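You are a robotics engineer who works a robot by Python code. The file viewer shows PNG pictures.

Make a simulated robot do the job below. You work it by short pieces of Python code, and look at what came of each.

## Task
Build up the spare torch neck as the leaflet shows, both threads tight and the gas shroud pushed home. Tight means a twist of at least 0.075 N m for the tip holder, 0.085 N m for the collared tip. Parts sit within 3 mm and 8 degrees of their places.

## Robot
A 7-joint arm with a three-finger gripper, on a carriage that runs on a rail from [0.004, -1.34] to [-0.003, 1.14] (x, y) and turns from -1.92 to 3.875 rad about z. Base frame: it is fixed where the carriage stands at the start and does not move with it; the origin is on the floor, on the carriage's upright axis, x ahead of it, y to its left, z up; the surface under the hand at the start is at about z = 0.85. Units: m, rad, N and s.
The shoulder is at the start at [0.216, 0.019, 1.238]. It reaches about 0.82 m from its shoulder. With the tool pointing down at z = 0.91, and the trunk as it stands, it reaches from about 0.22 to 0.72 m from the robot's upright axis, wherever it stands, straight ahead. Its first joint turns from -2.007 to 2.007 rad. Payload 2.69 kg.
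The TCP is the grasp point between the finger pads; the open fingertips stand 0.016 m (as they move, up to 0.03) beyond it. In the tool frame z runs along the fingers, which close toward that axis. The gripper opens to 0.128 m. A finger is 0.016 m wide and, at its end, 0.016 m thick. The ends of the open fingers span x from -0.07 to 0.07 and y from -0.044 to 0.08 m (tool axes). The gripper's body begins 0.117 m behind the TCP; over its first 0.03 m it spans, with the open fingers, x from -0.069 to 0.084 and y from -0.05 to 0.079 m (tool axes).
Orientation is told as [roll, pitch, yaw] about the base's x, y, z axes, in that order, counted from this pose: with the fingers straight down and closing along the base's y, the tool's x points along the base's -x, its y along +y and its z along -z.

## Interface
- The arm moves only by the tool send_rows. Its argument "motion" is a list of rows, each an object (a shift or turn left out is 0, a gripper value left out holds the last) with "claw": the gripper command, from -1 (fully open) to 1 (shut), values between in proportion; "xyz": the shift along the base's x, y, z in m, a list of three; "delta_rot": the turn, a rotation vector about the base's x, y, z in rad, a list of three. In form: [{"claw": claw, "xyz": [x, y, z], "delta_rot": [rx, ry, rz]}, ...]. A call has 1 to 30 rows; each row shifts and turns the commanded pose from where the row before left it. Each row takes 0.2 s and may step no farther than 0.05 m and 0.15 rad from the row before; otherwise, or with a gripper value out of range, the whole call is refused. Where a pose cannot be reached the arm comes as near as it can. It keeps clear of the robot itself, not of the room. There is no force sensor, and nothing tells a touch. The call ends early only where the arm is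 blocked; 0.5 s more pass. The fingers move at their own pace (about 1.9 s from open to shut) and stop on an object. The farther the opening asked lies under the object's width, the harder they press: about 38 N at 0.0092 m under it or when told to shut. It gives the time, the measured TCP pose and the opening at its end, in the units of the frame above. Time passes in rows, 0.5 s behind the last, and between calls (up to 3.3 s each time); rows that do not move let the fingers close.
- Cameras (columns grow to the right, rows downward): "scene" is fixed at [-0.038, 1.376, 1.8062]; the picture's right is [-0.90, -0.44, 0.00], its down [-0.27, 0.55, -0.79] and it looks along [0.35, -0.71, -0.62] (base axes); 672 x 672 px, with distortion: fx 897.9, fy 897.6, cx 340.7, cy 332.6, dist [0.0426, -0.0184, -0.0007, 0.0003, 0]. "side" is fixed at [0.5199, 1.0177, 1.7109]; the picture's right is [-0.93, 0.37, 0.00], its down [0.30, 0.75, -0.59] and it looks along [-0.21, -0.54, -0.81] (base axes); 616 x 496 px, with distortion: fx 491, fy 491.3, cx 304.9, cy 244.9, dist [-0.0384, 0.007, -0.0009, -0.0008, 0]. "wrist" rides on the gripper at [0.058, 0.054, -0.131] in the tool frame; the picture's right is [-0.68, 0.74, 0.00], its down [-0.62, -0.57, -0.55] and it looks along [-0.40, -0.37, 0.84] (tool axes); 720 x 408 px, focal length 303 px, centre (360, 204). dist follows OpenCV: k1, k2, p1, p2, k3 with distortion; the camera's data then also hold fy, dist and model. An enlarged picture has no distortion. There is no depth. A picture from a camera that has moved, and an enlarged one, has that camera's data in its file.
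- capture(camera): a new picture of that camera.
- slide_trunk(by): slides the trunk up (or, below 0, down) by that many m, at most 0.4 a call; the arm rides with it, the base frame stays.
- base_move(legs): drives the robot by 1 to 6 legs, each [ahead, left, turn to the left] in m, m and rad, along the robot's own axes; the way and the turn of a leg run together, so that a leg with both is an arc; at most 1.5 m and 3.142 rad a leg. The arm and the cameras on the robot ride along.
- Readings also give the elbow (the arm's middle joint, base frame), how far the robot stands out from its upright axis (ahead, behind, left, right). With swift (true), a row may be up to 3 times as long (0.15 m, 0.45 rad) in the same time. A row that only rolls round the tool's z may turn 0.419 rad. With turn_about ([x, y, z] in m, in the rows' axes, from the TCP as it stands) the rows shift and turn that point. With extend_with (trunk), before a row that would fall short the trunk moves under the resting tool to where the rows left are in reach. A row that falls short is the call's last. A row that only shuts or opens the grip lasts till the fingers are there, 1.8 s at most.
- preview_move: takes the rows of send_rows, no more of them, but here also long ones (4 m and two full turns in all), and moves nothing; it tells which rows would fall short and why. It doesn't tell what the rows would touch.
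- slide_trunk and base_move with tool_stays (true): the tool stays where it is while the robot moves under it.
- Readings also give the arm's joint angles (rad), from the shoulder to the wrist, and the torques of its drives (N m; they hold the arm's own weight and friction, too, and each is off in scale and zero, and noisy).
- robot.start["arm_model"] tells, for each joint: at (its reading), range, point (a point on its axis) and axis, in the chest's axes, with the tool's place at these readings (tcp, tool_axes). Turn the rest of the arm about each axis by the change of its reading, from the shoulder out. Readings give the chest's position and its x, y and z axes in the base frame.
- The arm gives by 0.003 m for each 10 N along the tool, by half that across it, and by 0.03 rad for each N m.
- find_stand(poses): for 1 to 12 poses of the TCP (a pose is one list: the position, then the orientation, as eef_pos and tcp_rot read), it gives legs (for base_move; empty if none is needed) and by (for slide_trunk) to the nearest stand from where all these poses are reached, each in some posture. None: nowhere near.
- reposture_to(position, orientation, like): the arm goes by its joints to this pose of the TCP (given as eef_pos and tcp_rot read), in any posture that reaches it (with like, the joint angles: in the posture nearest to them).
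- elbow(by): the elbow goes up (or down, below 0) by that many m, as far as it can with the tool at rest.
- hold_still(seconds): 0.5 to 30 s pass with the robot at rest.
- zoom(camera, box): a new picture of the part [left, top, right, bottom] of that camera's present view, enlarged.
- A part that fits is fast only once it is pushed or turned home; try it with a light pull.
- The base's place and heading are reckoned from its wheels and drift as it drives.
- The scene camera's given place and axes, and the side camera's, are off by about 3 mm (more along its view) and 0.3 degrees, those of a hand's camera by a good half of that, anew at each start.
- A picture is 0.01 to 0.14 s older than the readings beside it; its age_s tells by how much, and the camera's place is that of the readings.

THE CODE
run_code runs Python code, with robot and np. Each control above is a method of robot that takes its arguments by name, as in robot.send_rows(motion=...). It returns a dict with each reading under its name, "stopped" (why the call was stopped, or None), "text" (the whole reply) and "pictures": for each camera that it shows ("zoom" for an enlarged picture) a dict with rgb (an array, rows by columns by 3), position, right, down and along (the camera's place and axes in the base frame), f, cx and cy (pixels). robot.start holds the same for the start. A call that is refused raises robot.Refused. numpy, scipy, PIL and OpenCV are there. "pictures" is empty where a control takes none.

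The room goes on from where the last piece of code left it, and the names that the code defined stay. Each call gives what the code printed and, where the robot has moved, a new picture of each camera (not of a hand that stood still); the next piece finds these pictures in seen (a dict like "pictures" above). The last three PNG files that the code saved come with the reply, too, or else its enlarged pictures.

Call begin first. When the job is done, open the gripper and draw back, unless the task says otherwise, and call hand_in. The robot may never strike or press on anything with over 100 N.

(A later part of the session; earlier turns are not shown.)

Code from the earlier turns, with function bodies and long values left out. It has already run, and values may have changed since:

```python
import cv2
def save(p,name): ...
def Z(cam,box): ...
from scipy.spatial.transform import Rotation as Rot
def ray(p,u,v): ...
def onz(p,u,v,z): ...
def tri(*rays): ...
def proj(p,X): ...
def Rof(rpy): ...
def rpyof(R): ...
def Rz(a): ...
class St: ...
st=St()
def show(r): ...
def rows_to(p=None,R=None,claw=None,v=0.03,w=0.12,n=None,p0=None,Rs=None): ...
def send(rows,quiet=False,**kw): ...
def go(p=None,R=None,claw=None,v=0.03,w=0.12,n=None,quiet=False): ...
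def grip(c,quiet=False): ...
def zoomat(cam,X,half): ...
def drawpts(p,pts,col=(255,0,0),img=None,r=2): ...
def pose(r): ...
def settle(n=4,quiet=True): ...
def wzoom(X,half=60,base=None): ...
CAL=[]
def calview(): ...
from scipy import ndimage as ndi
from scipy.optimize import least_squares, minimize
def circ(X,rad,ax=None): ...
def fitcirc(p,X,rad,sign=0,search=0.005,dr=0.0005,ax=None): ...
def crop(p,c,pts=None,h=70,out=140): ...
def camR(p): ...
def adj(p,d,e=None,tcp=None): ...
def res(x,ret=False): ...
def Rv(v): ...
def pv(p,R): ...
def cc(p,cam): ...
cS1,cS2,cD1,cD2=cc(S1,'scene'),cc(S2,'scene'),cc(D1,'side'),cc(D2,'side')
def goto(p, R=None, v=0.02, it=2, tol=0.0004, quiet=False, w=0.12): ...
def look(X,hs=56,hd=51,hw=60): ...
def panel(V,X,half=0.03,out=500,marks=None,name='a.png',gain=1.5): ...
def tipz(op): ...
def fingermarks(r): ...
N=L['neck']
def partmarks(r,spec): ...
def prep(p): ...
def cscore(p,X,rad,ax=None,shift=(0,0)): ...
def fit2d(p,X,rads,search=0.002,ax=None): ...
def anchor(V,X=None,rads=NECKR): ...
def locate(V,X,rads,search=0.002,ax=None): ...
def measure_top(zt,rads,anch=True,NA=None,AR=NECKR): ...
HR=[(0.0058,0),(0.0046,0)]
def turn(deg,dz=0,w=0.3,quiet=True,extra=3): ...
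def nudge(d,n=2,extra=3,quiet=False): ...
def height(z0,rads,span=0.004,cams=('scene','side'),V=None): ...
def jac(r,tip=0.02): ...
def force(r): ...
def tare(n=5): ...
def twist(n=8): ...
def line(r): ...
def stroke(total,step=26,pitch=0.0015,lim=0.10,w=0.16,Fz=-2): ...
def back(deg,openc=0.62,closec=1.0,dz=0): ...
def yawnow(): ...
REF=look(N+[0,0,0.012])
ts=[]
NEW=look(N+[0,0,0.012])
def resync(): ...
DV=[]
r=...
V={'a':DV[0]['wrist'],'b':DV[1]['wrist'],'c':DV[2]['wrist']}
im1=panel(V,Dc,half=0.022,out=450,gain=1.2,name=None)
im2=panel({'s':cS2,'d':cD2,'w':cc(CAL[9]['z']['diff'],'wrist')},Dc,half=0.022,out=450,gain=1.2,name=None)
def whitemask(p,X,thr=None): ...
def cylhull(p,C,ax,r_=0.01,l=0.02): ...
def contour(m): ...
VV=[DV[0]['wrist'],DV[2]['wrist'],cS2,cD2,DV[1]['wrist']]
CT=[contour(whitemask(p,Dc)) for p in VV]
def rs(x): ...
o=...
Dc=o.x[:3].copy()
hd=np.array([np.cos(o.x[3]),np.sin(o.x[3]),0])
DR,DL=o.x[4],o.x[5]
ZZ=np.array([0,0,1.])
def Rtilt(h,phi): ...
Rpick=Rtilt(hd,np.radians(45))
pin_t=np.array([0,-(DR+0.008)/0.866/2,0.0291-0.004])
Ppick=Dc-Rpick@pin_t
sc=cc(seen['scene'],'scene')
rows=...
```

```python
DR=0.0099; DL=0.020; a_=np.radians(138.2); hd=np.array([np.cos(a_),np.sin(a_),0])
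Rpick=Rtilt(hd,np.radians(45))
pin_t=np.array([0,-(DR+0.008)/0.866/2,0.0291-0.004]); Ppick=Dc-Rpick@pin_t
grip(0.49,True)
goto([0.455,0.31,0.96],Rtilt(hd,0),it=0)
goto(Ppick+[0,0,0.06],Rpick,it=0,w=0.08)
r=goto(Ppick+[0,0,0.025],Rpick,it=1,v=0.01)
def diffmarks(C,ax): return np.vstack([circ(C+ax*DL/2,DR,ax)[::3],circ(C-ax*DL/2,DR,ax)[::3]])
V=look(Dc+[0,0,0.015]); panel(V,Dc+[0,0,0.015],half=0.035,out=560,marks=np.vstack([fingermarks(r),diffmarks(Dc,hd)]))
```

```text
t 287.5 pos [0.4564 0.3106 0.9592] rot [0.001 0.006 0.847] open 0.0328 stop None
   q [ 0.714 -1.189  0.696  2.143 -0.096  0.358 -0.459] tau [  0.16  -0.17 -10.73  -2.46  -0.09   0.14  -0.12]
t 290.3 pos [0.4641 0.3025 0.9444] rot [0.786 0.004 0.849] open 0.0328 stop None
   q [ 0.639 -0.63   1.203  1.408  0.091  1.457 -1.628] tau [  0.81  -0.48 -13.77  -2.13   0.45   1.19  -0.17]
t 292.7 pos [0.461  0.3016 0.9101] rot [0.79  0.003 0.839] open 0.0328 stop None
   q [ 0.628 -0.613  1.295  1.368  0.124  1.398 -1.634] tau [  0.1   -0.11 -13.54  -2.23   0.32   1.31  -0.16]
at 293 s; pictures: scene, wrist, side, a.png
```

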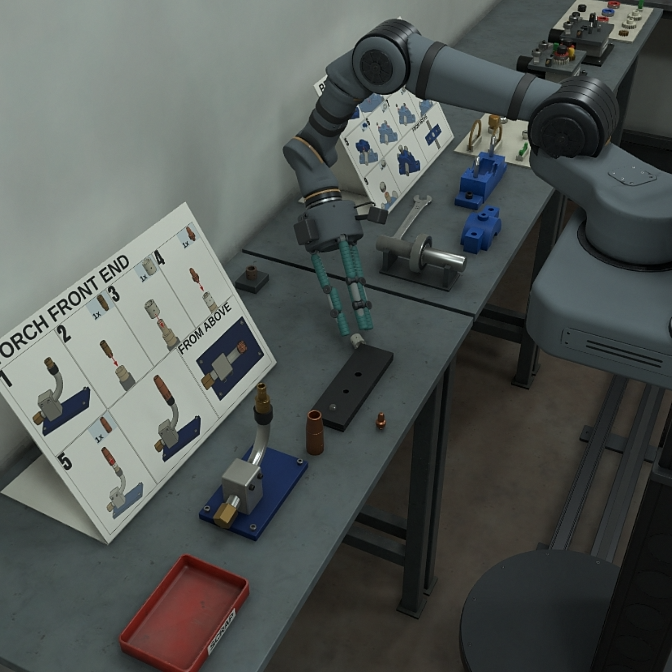

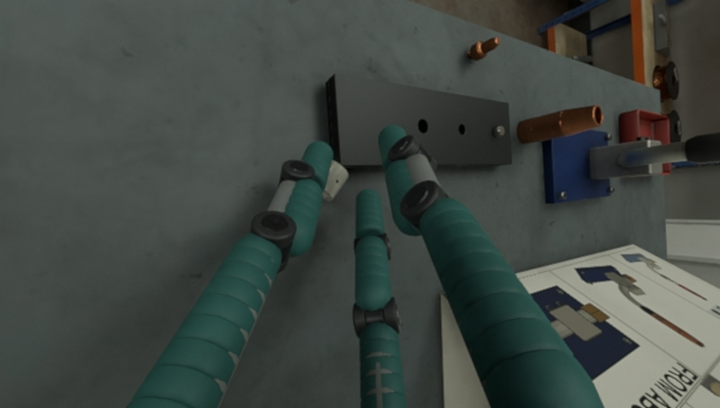

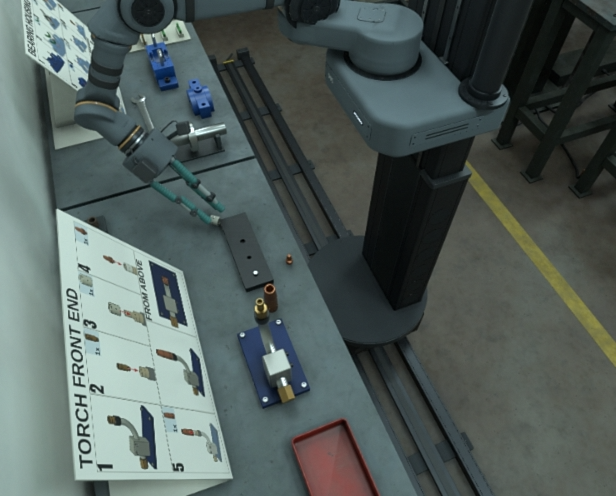

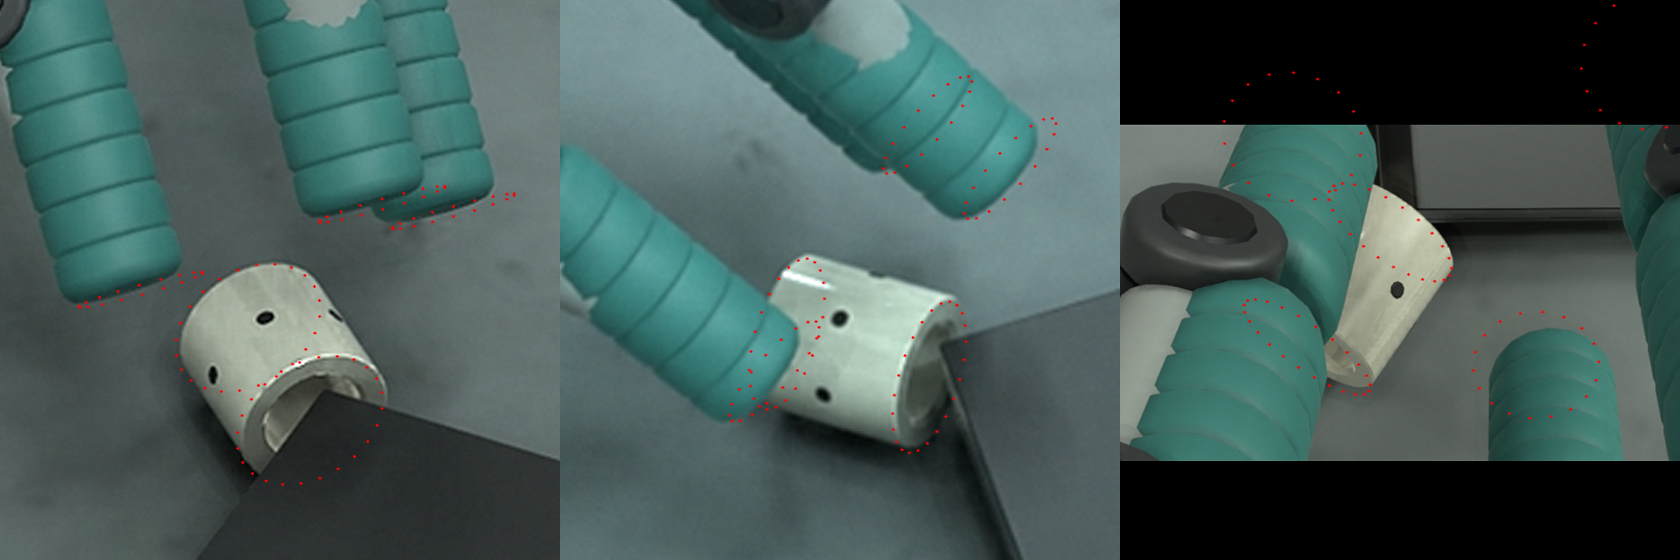

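```python
def fingerhull(cam,p,R,op,a,z0=-0.03):
    rad=op/2+0.008; c=np.array([rad*np.cos(a),rad*np.sin(a),tipz(op)])
    pts=np.vstack([circ(p+R@(c+[0,0,dz]),r_,R[:,2])[::2] for dz,r_ in ((0,0.0062),(-0.0006,0.0074),(-0.002,0.0079),(z0,0.0079))])
    return cv2.convexHull(proj(cam,pts).astype(np.float32))[:,0]
def greenness(cam):
    rgb=ndi.gaussian_filter(cam['rgb'].astype(float),(0.7,0.7,0)); return (rgb[...,1]+3)/(rgb[...,0]+3)
def fittool(V,r=None,cams=('scene','side'),thr=1.42,verbose=True):
    r=r or st.r; p,R=pose(r); op=r['opening']; data=[]
    for k in cams:
        cam=V[k]; m=ndi.binary_opening(greenness(cam)>thr,iterations=1)
        sdf=ndi.distance_transform_edt(~m)-ndi.distance_transform_edt(m); sdf=sdf-0.5*np.sign(sdf)
        mm=np.dot(p-cam['position'],cam['along'])/cam['f']; pts=[]
        hulls=[fingerhull(cam,p,R,op,a) for a in np.radians([90,210,330])]
        zdir=proj(cam,p+R[:,2]*0.01)-proj(cam,p); zl=np.linalg.norm(zdir); zdir/=zl
        for i,h in enumerate(hulls):
            hh=np.vstack([h,h[:1]]); s=np.r_[0,np.cumsum(np.linalg.norm(np.diff(hh,axis=0),axis=1))]; ss=np.arange(0,s[-1],3.)
            q=np.stack([np.interp(ss,s,hh[:,0]),np.interp(ss,s,hh[:,1])],1); t=q@zdir
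            q=q[t>t.max()-1.6*zl-0.004/mm]
            for j,g in enumerate(hulls):
                if j!=i: q=q[[cv2.pointPolygonTest(g,(float(u),float(v)),True)<-0.001/mm for u,v in q]] if len(q) else q
            pts.append(q)
        data.append((cam,sdf,mm,np.vstack(pts)))
    def f(d):
        out=[]
        for cam,sdf,mm,q in data:
            s=proj(cam,p+d/1000)-proj(cam,p); out.append(ndi.map_coordinates(sdf,[q[:,1]+s[1],q[:,0]+s[0]],order=1,mode='nearest')*mm*1000)
        return np.concatenate(out)
    best=None
    for x0 in ([0,0,0],[1,1,0],[-1,-1,0],[1,-1,0],[-1,1,0]):
        o=least_squares(f,np.array(x0,float)+1e-3,loss='cauchy',f_scale=0.4,jac=lambda x:np.stack([(f(x+e)-f(x-e))/0.3 for e in np.eye(3)*0.15],1))
        if best is None or o.cost<best.cost: best=o
    if verbose: print('true-reading mm',best.x,'med res',np.median(np.abs(best.fun)).round(2),'true',p+best.x/1000)
    return p+best.x/1000
pt=fittool(V); print('err to target',(pt-Ppick)*1000, Rpick.T@(pt-Ppick-[0,0,0.025])*1000)
rr=dict(st.r); rr['eef_pos']=pt
panel(V,Dc+[0,0,0.015],half=0.035,out=500,marks=np.vstack([fingermarks(rr),diffmarks(Dc,hd)]));
```

```text
true-reading mm [1.5658 1.5733 0.873 ] med res 0.12 true [0.4626 0.3032 0.911 ]
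err to target [ 0.7175  0.3392 25.8025] [-0.7311  0.3491 -0.7858]
at 293 s; pictures: a.png
```

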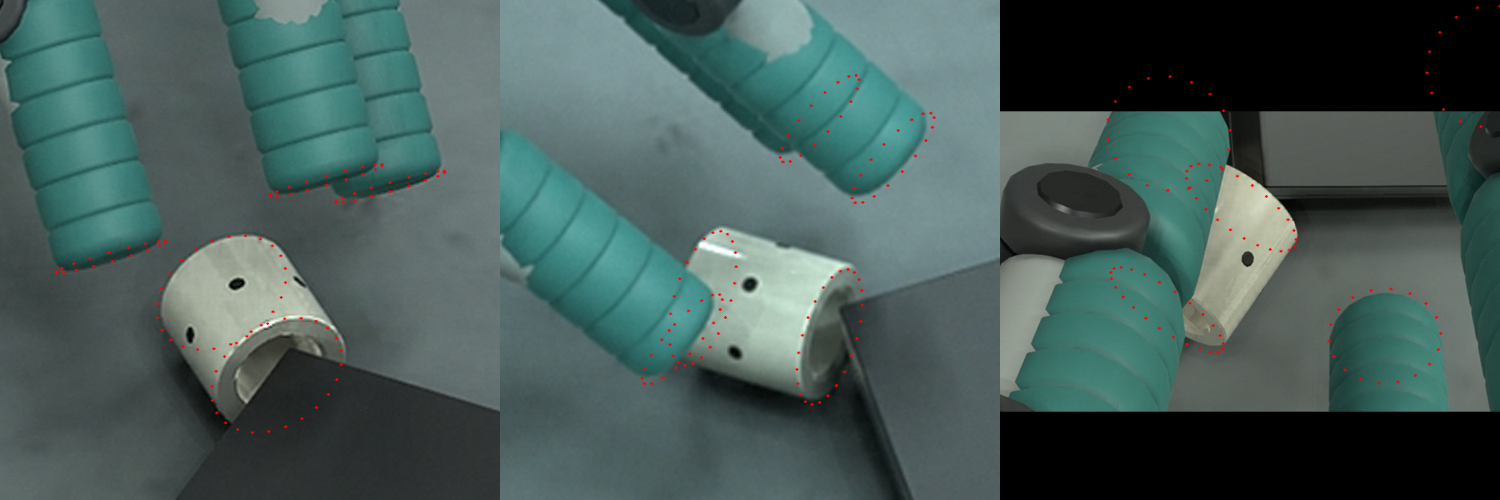

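```python
def truepos(verbose=False):
    p,R=pose(st.r); X=p+R@[0,0,0.02]
    V={k:cc(zoomat(k,X,56 if k=='scene' else 51),k) for k in ('scene','side')}
    return fittool(V,verbose=verbose),V
def servo(P,R=None,it=3,tol=0.0004,v=0.005):
    for i in range(it+1):
        pt,V=truepos(); e=np.array(P)-pt; pm,Rm=pose(st.r)
        er=np.zeros(3) if R is None else Rot.from_matrix(R@Rm.T).as_rotvec()
        print(' err',np.round(e*1000,2),np.round(er,3))
        if np.abs(e).max()<tol or i==it: break
        er=er*0.6 if np.abs(er).max()>0.006 else er*0
        send(rows_to(st.p+e*(1 if np.abs(e).max()>0.002 else 0.8),Rv(er)@st.R,v=v)+[{'claw':st.claw}]*3,True)
    return pt,V
def lowest(pt):
    rr=dict(st.r); rr['eef_pos']=pt; return fingermarks(rr)[:,2].min()
pt,V=servo(Ppick+[0,0,0.008],Rpick,it=2); print(lowest(pt)); tare(4)
pt,V=servo(Ppick+[0,0,0.0008],Rpick,it=2,v=0.003); print(lowest(pt)); line(st.r)
rr=dict(st.r); rr['eef_pos']=pt
V=look(Dc); panel(V,Dc,half=0.03,out=560,marks=np.vstack([fingermarks(rr),diffmarks(Dc,hd)]));
```

```text
err [ -0.73  -0.5  -17.99] [-0.001 -0.005  0.002]
 err [ 1.03 -0.05  0.16] [-0.001 -0.005  0.002]
 err [-0.32  0.58  0.18] [ 0.    -0.004  0.001]
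0.8578272335158775
tau0 [  0.425   -0.285  -13.775   -1.905    0.3225   1.2725  -0.1575]
 err [-0.26  0.59 -6.97] [ 0.    -0.004  0.001]
 err [-0.25  0.3  -1.28] [ 0.    -0.004  0.001]
 err [ 0.15 -0.53 -0.16] [ 0.    -0.004  0.001]
0.8509687586760533
cmd [459.9 302.7 884.8] meas [462.5 302.9 884.3] yaw 0.840 op 0.0328 q7 -1.641 F [-0.3  0.1 -0.2] t7 -0.03 chest 1.2534
at 299 s; pictures: scene, wrist, side, a.png
```

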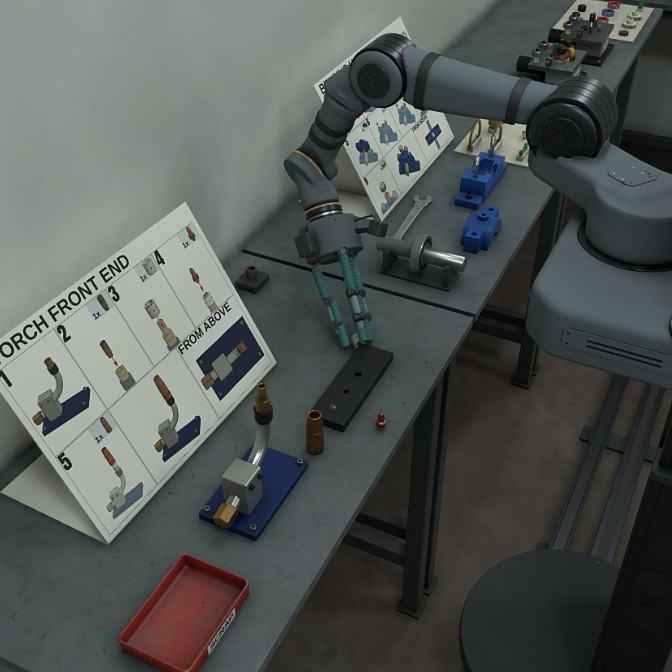

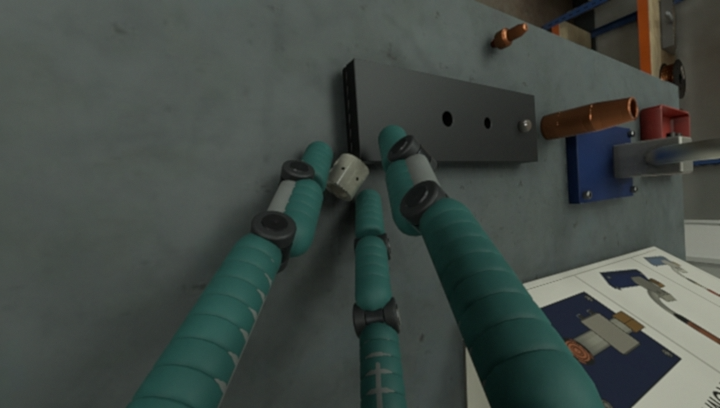

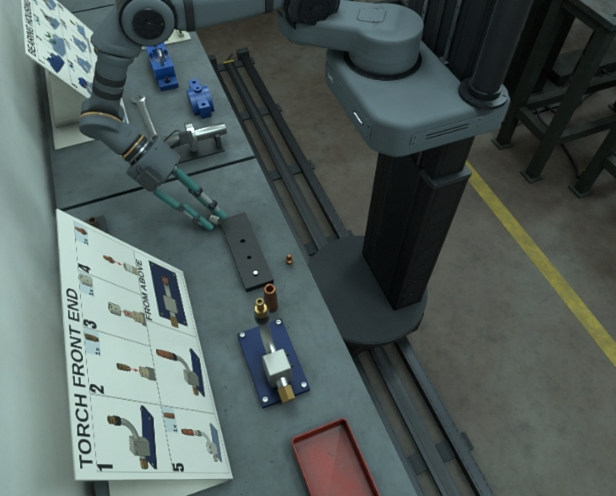

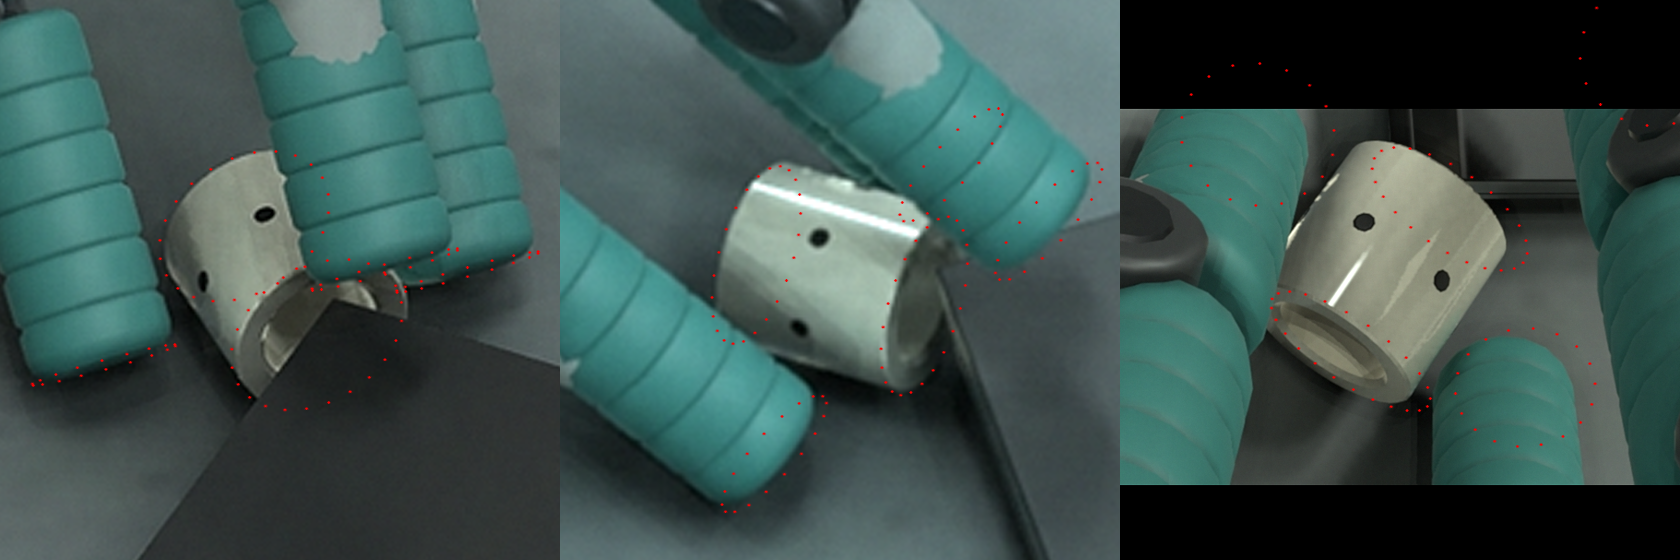

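```python
line(grip(0.565,True))
line(nudge([0,-0.0003,-0.0015],quiet=True)); pt,V=truepos(True); print((pt-Ppick)*1000,lowest(pt))
line(grip(0.62,True)); line(grip(0.68,True)); line(settle(2))
pt,V=truepos(True)
rr=dict(st.r); rr['eef_pos']=pt
V=look(Dc); panel(V,Dc,half=0.03,out=560,marks=np.vstack([fingermarks(rr),diffmarks(Dc,hd)]));
```

```text
cmd [459.9 302.7 884.8] meas [462.5 302.9 884.3] yaw 0.840 op 0.0276 q7 -1.641 F [-0.  -0.   0.1] t7 -0.00 chest 1.2534
cmd [459.9 302.4 883.3] meas [461.  302.8 884.7] yaw 0.840 op 0.0276 q7 -1.642 F [ 0.1 -0.1 -1.5] t7 0.01 chest 1.2534
true-reading mm [0.4936 0.6378 0.343 ] med res 0.21 true [0.4615 0.3034 0.885 ]
[-0.3547  0.6036 -0.1274] 0.8510010451626515
cmd [459.9 302.4 883.3] meas [460.9 302.6 883. ] yaw 0.840 op 0.0248 q7 -1.644 F [-0.  -0.1 -0.3] t7 0.05 chest 1.2534
cmd [459.9 302.4 883.3] meas [460.9 302.5 883. ] yaw 0.840 op 0.0236 q7 -1.644 F [-0.   0.  -0.1] t7 -0.00 chest 1.2534
cmd [459.9 302.4 883.3] meas [460.9 302.5 883. ] yaw 0.840 op 0.0236 q7 -1.644 F [-0.1  0.1 -0.1] t7 -0.01 chest 1.2534
true-reading mm [0.6717 0.6423 1.2899] med res 0.22 true [0.4616 0.3031 0.8843]
at 303 s; pictures: scene, wrist, side, a.png
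```

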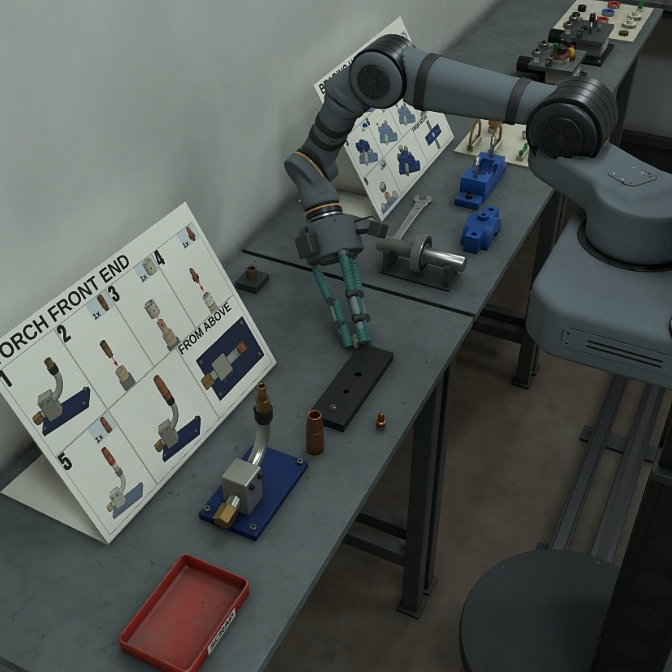

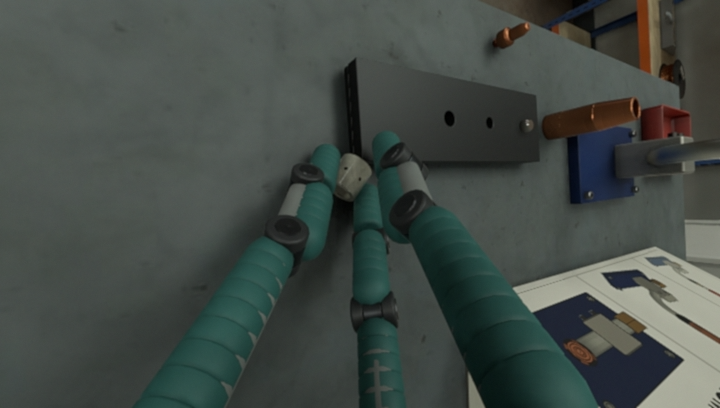

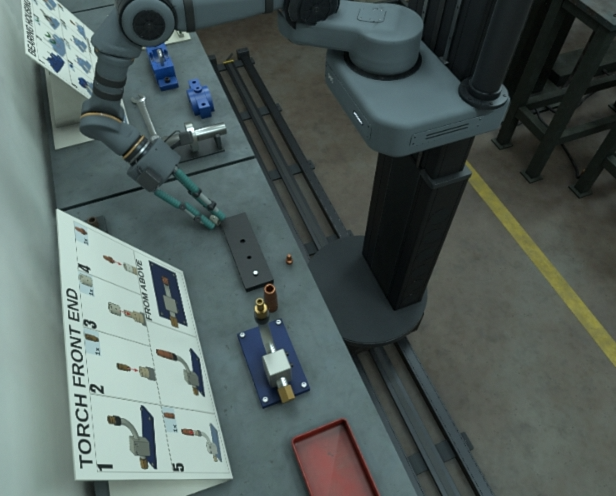

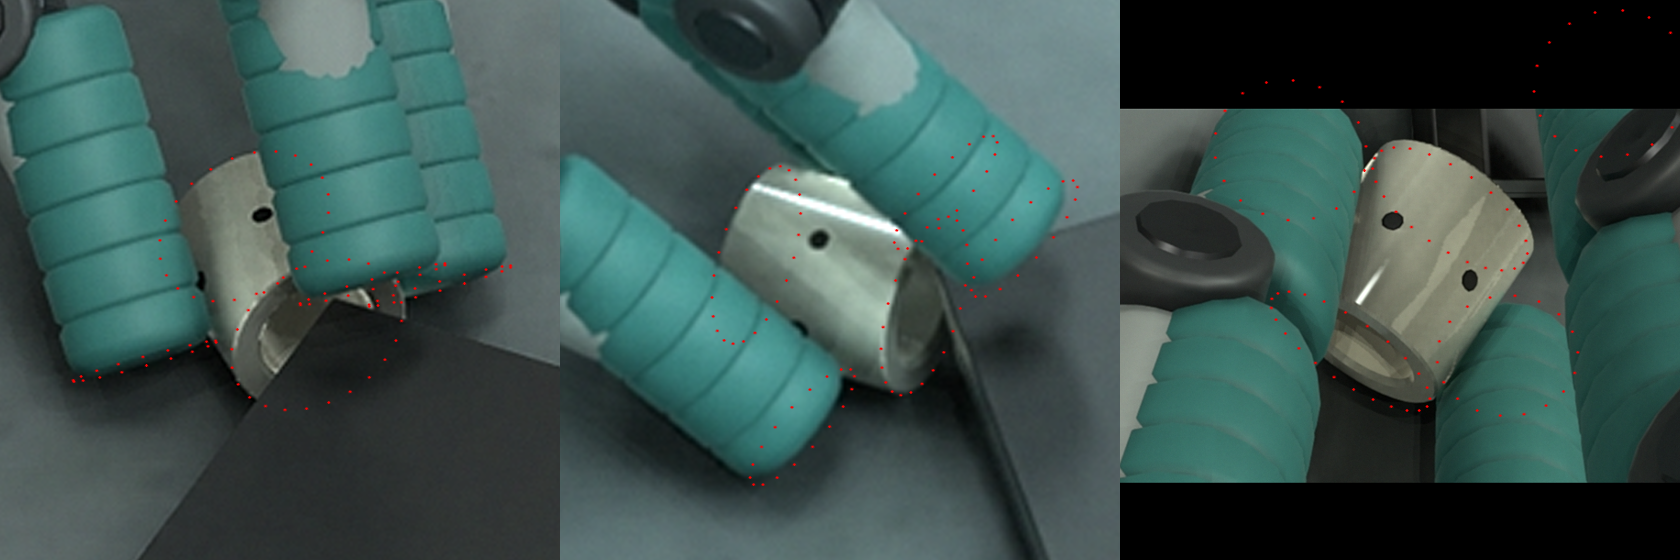

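```python
W0=robot.capture(camera='wrist')['pictures']['wrist']; WB=[290,130,410,198+0]
WB=[290,143,410,211]
w0=Z('wrist',WB); Pg=pose(st.r)
line(nudge(np.array([0,0,0.012])-0.002*hd,n=6,quiet=True))
w1=Z('wrist',WB)
V=look(Dc+[0,0,0.012]); im=panel({k:V[k] for k in ('scene','side')},Dc+[0,0,0.012],half=0.03,out=408,name=None)
save(np.vstack([np.hstack([w0['rgb'],w1['rgb']]),np.hstack([im,np.zeros((408,1440-816,3),np.uint8)])]),'a.png')
```

```text
cmd [461.4 301.1 895.3] meas [462.6 302.4 894.5] yaw 0.840 op 0.0236 q7 -1.642 F [ 0.1 -0.1  0.2] t7 -0.01 chest 1.2534
at 305 s; pictures: scene, wrist, side, a.png
```

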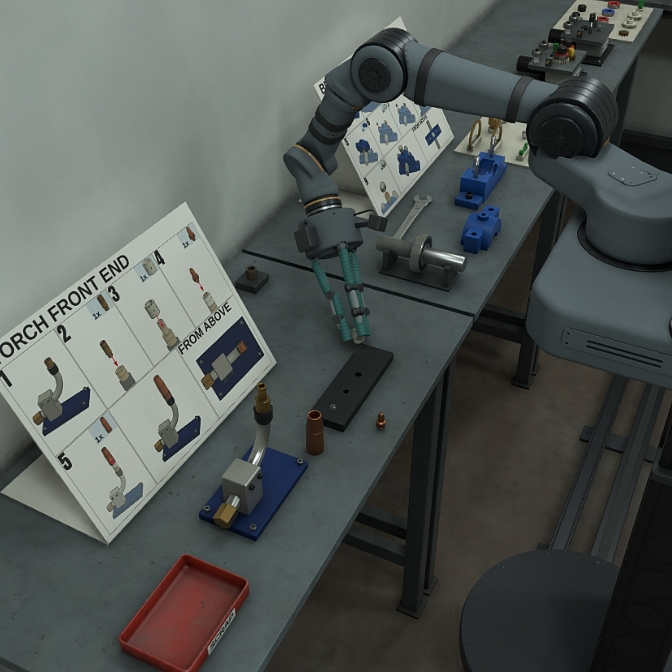

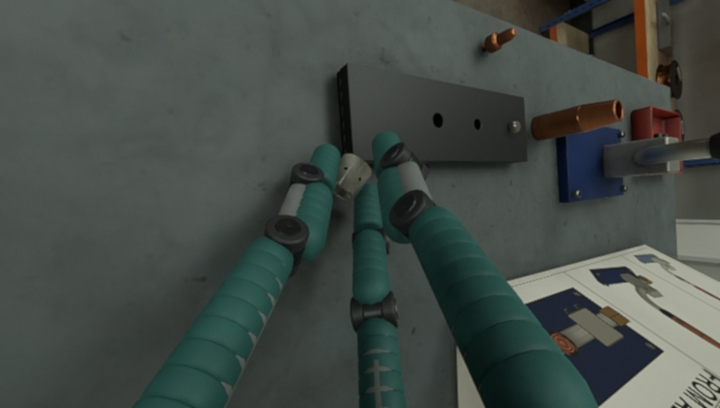

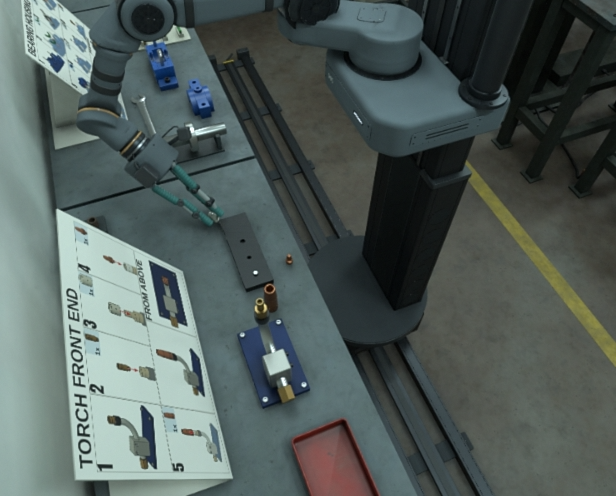

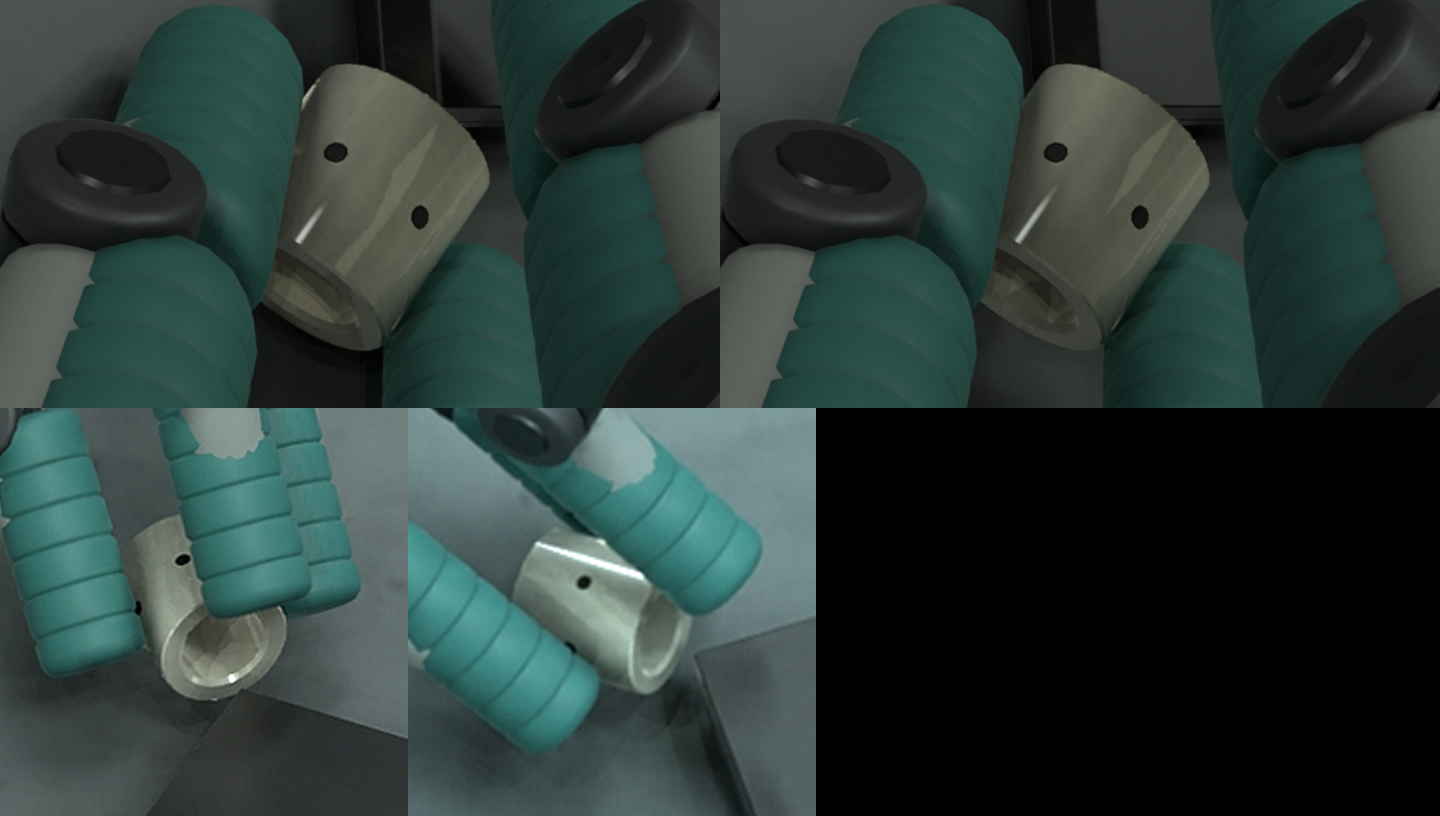

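```python
Dt=Pg[1].T@(Dc-np.array([0.4616,0.3031,0.8843])); At=Pg[1].T@hd; print(Dt,At)
def hvec(deg): return np.array([np.cos(np.radians(deg)),np.sin(np.radians(deg)),0])
Rplace=Rtilt(hvec(100),np.radians(45))@Rz(np.pi)
print('axis at place',Rplace@At)
def Pfor(C,R): return np.array(C)-R@Dt
Phover=Pfor(N+[0,0,0.022+0.010+0.03],Rplace); print(Phover)
P1=np.array([0.45,0.33,1.0]); R1=Rtilt(hvec(120),np.radians(45))
rows=rows_to(st.p+[0,0,0.03],n=3)
rows+=rows_to(P1,R1,v=0.015,p0=st.p+[0,0,0.03])
R2=R1@Rz(np.pi/2); R3=R1@Rz(np.pi)
rows+=rows_to(P1,R2,p0=P1,Rs=R1,w=0.14)+rows_to(P1,R3,p0=P1,Rs=R2,w=0.14)
P2=np.array([0.44,0.45,1.11])
rows2=rows_to(P2,Rplace,p0=P1,Rs=R3,v=0.02)+rows_to(Phover+[0,0,0.01],Rplace,p0=P2,Rs=Rplace,v=0.02)
def big(*seq):
    out=[];p0,Rs=st.p,st.R
    for p,R in seq: out+=rows_to(p,R,n=1,p0=p0,Rs=Rs); p0,Rs=np.array(p),R
    return robot.preview_move(motion=out)['text']
t=big((P1,R1),(P1,R2),(P1,R3),(P2,Rplace),(Phover,Rplace),(Phover-[0,0,0.05],Rplace)); print(t)
if t.startswith('every row'):
    send(rows); w1=Z('wrist',WB); save(np.hstack([w0['rgb'],w1['rgb']]),'a.png')
```

```text
[-0.     -0.01    0.0242] [0.0012 0.7053 0.7089]
axis at place [ 0.0008  0.0028 -1.    ]
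[0.4472 0.6087 1.072 ]
every row is in reach
t 312.1 pos [0.4512 0.3298 1.0008] rot [-0.79   0.008 -2.623] open 0.0236 stop None
   q [ 0.471 -0.353  0.892  1.93   0.422  1.178  1.545] tau [  0.12   0.01 -11.7   -1.68   0.21   1.34  -0.17]
at 312 s; pictures: scene, wrist, side, a.png
```

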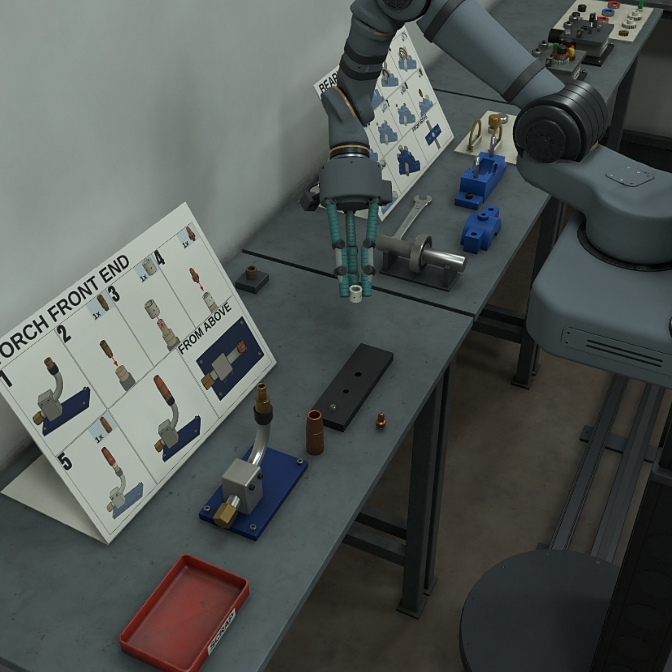

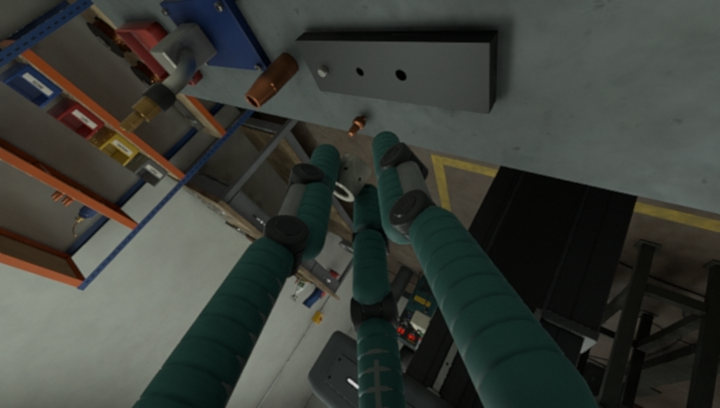

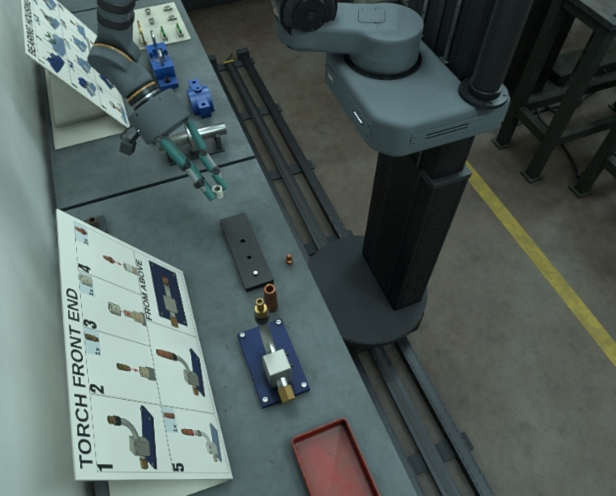

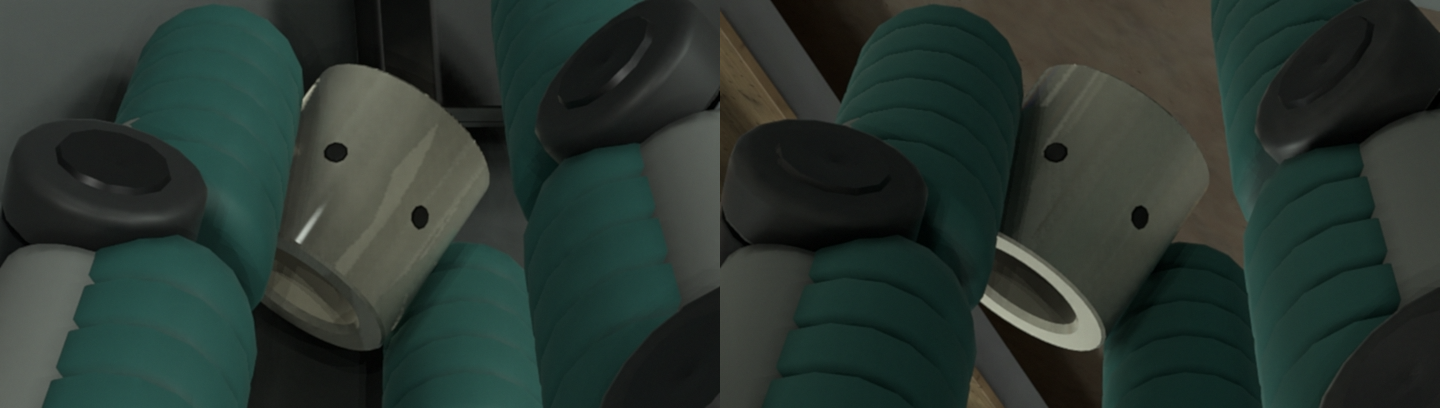

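```python
send(rows2)
HT=N+[0,0,0.0221]
go(Pfor(HT+[0,0,0.010+0.009],Rplace),Rplace,v=0.008); settle(3)
def measure_diff(show_=True):
    p,R=pose(st.r); C=p+R@Dt; X=C+[0,0,0.01]
    V=look((C+HT)/2); W={k:V[k] for k in ('scene','side')}
    Y=locate(W,X,[(0.0096,0),(0.0072,0)],0.0025)
    print('diff top vs holder top',(Y-HT)*1000)
    if show_: panel(V,(C+HT)/2,half=0.028,out=560,gain=1.2,marks=np.vstack([circ(Y,0.0098)[::3],circ(Y-[0,0,0.02],0.0098)[::3],circ(HT,0.0058)[::3]]))
    return Y,V
Y,V=measure_diff()
```

```text
t 316.1 pos [0.451  0.607  1.0824] rot [-0.782  0.005 -2.969] open 0.0236 stop None
   q [ 0.01  -0.504  0.546  2.192  1.237  0.859  1.925] tau [  0.85  -0.74 -10.75  -3.15   0.49   1.08  -0.2 ]
t 317.3 pos [0.45   0.6074 1.0512] rot [-0.784  0.005 -2.967] open 0.0236 stop None
   q [ 0.012 -0.513  0.646  2.201  1.367  0.852  1.763] tau [  0.29  -0.5  -11.2   -2.44   0.36   1.13  -0.19]
scene shift mm [0.3051 1.3411] 0.84
side shift mm [1.0827 0.7641] 0.92
at [0.4447 0.6318 1.0506] [0.0402 0.0402]
diff top vs holder top [ 1.6753 -0.6626 28.55  ]
at 318 s; pictures: scene, wrist, side, a.png
```

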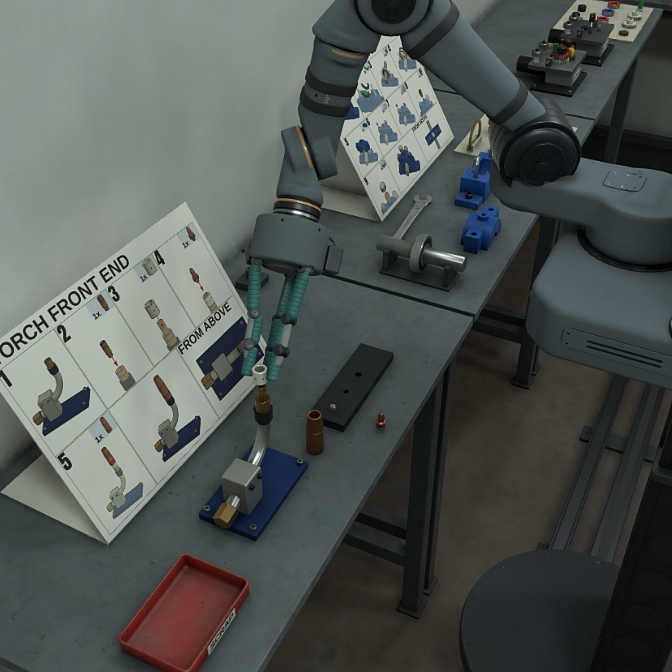

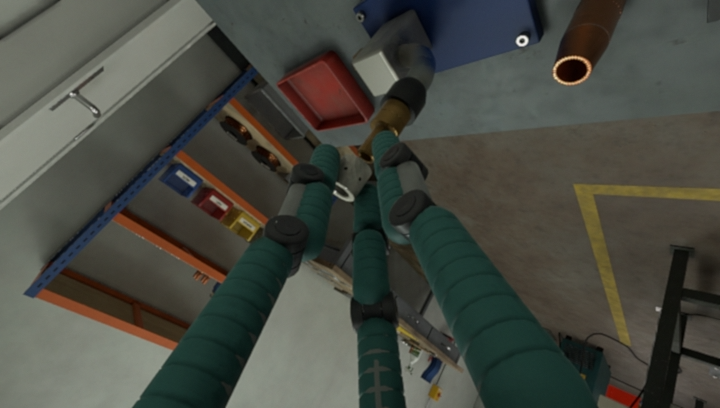

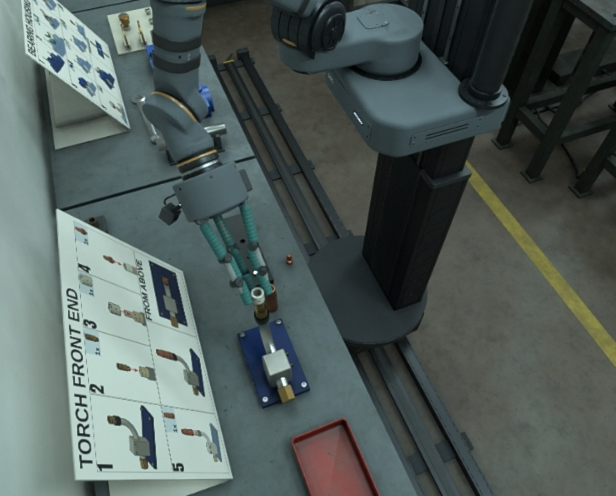

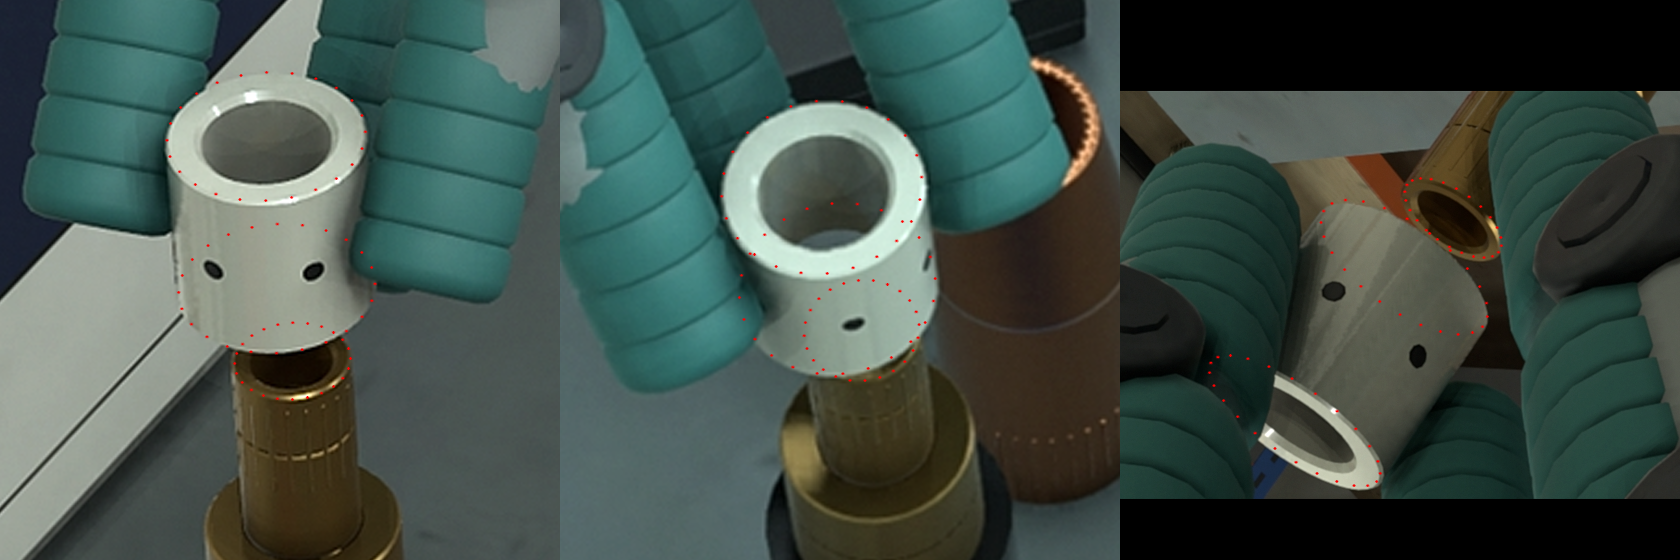

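```python
for i in range(4):
    e=HT+[0,0,0.0228]-Y
    if np.abs(e[:2]).max()<0.0003 and abs(e[2])<0.001: break
    nudge(e*(1 if i==0 else 0.8),n=3,quiet=True); Y,V=measure_diff(False)
tare(5)
if np.abs((Y-HT)[:2]).max()<0.0006:
    for i in range(5):
        r=nudge([0,0,-0.0015],n=2,extra=0,quiet=True); line(r)
        if force(r)[2]<-3.5: break
Y,V=measure_diff()
```

```text
scene shift mm [0.3214 1.0334] 0.85
side shift mm [0.5501 0.4355] 0.92
at [0.4425 0.6324 1.0449] [0.0602 0.0602]
diff top vs holder top [-0.5633 -0.1213 22.8293]
scene shift mm [0.2163 1.0463] 0.84
side shift mm [0.5928 0.4857] 0.91
at [0.4426 0.6324 1.045 ] [0.0795 0.0795]
diff top vs holder top [-0.4616 -0.0564 22.9568]
scene shift mm [0.2397 1.0502] 0.84
side shift mm [0.5963 0.4959] 0.91
at [0.4426 0.6324 1.045 ] [0.0677 0.0677]
diff top vs holder top [-0.4694 -0.0702 22.9331]
scene shift mm [-0.9919  0.4741] 0.84
side shift mm [-0.2747  0.8247] 0.9
at [0.4436 0.6327 1.0458] [0.0956 0.0956]
diff top vs holder top [ 0.5635  0.1722 23.7427]
tau0 [  0.45   -0.292 -10.978  -2.658   0.278   1.22   -0.174]
cmd [ 446.7  609.5 1043.6] meas [ 447.8  608.8 1045.8] yaw -2.968 op 0.0236 q7 1.733 F [-0.1 -0.3 -0. ] t7 0.04 chest 1.2539
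cmd [ 446.7  609.5 1042.1] meas [ 446.8  608.8 1043.9] yaw -2.968 op 0.0236 q7 1.723 F [ 0.3  0.5 -0.2] t7 -0.05 chest 1.2539
cmd [ 446.7  609.5 1040.6] meas [ 448.6  607.8 1042.2] yaw -2.967 op 0.0236 q7 1.717 F [ 0.1  0.1 -1.1] t7 -0.03 chest 1.254
cmd [ 446.7  609.5 1039.1] meas [ 448.6  607.7 1040.2] yaw -2.967 op 0.0236 q7 1.707 F [ 0.  -0.2  0.6] t7 -0.02 chest 1.2539
cmd [ 446.7  609.5 1037.6] meas [ 447.3  608.7 1037.7] yaw -2.967 op 0.0236 q7 1.696 F [-0.1 -0.3  0.5] t7 -0.02 chest 1.2539
scene shift mm [-0.5881 -0.0571] 0.85
side shift mm [-0.3437  0.2227] 0.94
at [0.4436 0.6328 1.0378] [0.0614 0.0614]
diff top vs holder top [ 0.5978  0.2962 15.6912]
at 329 s; pictures: scene, wrist, side, a.png
```

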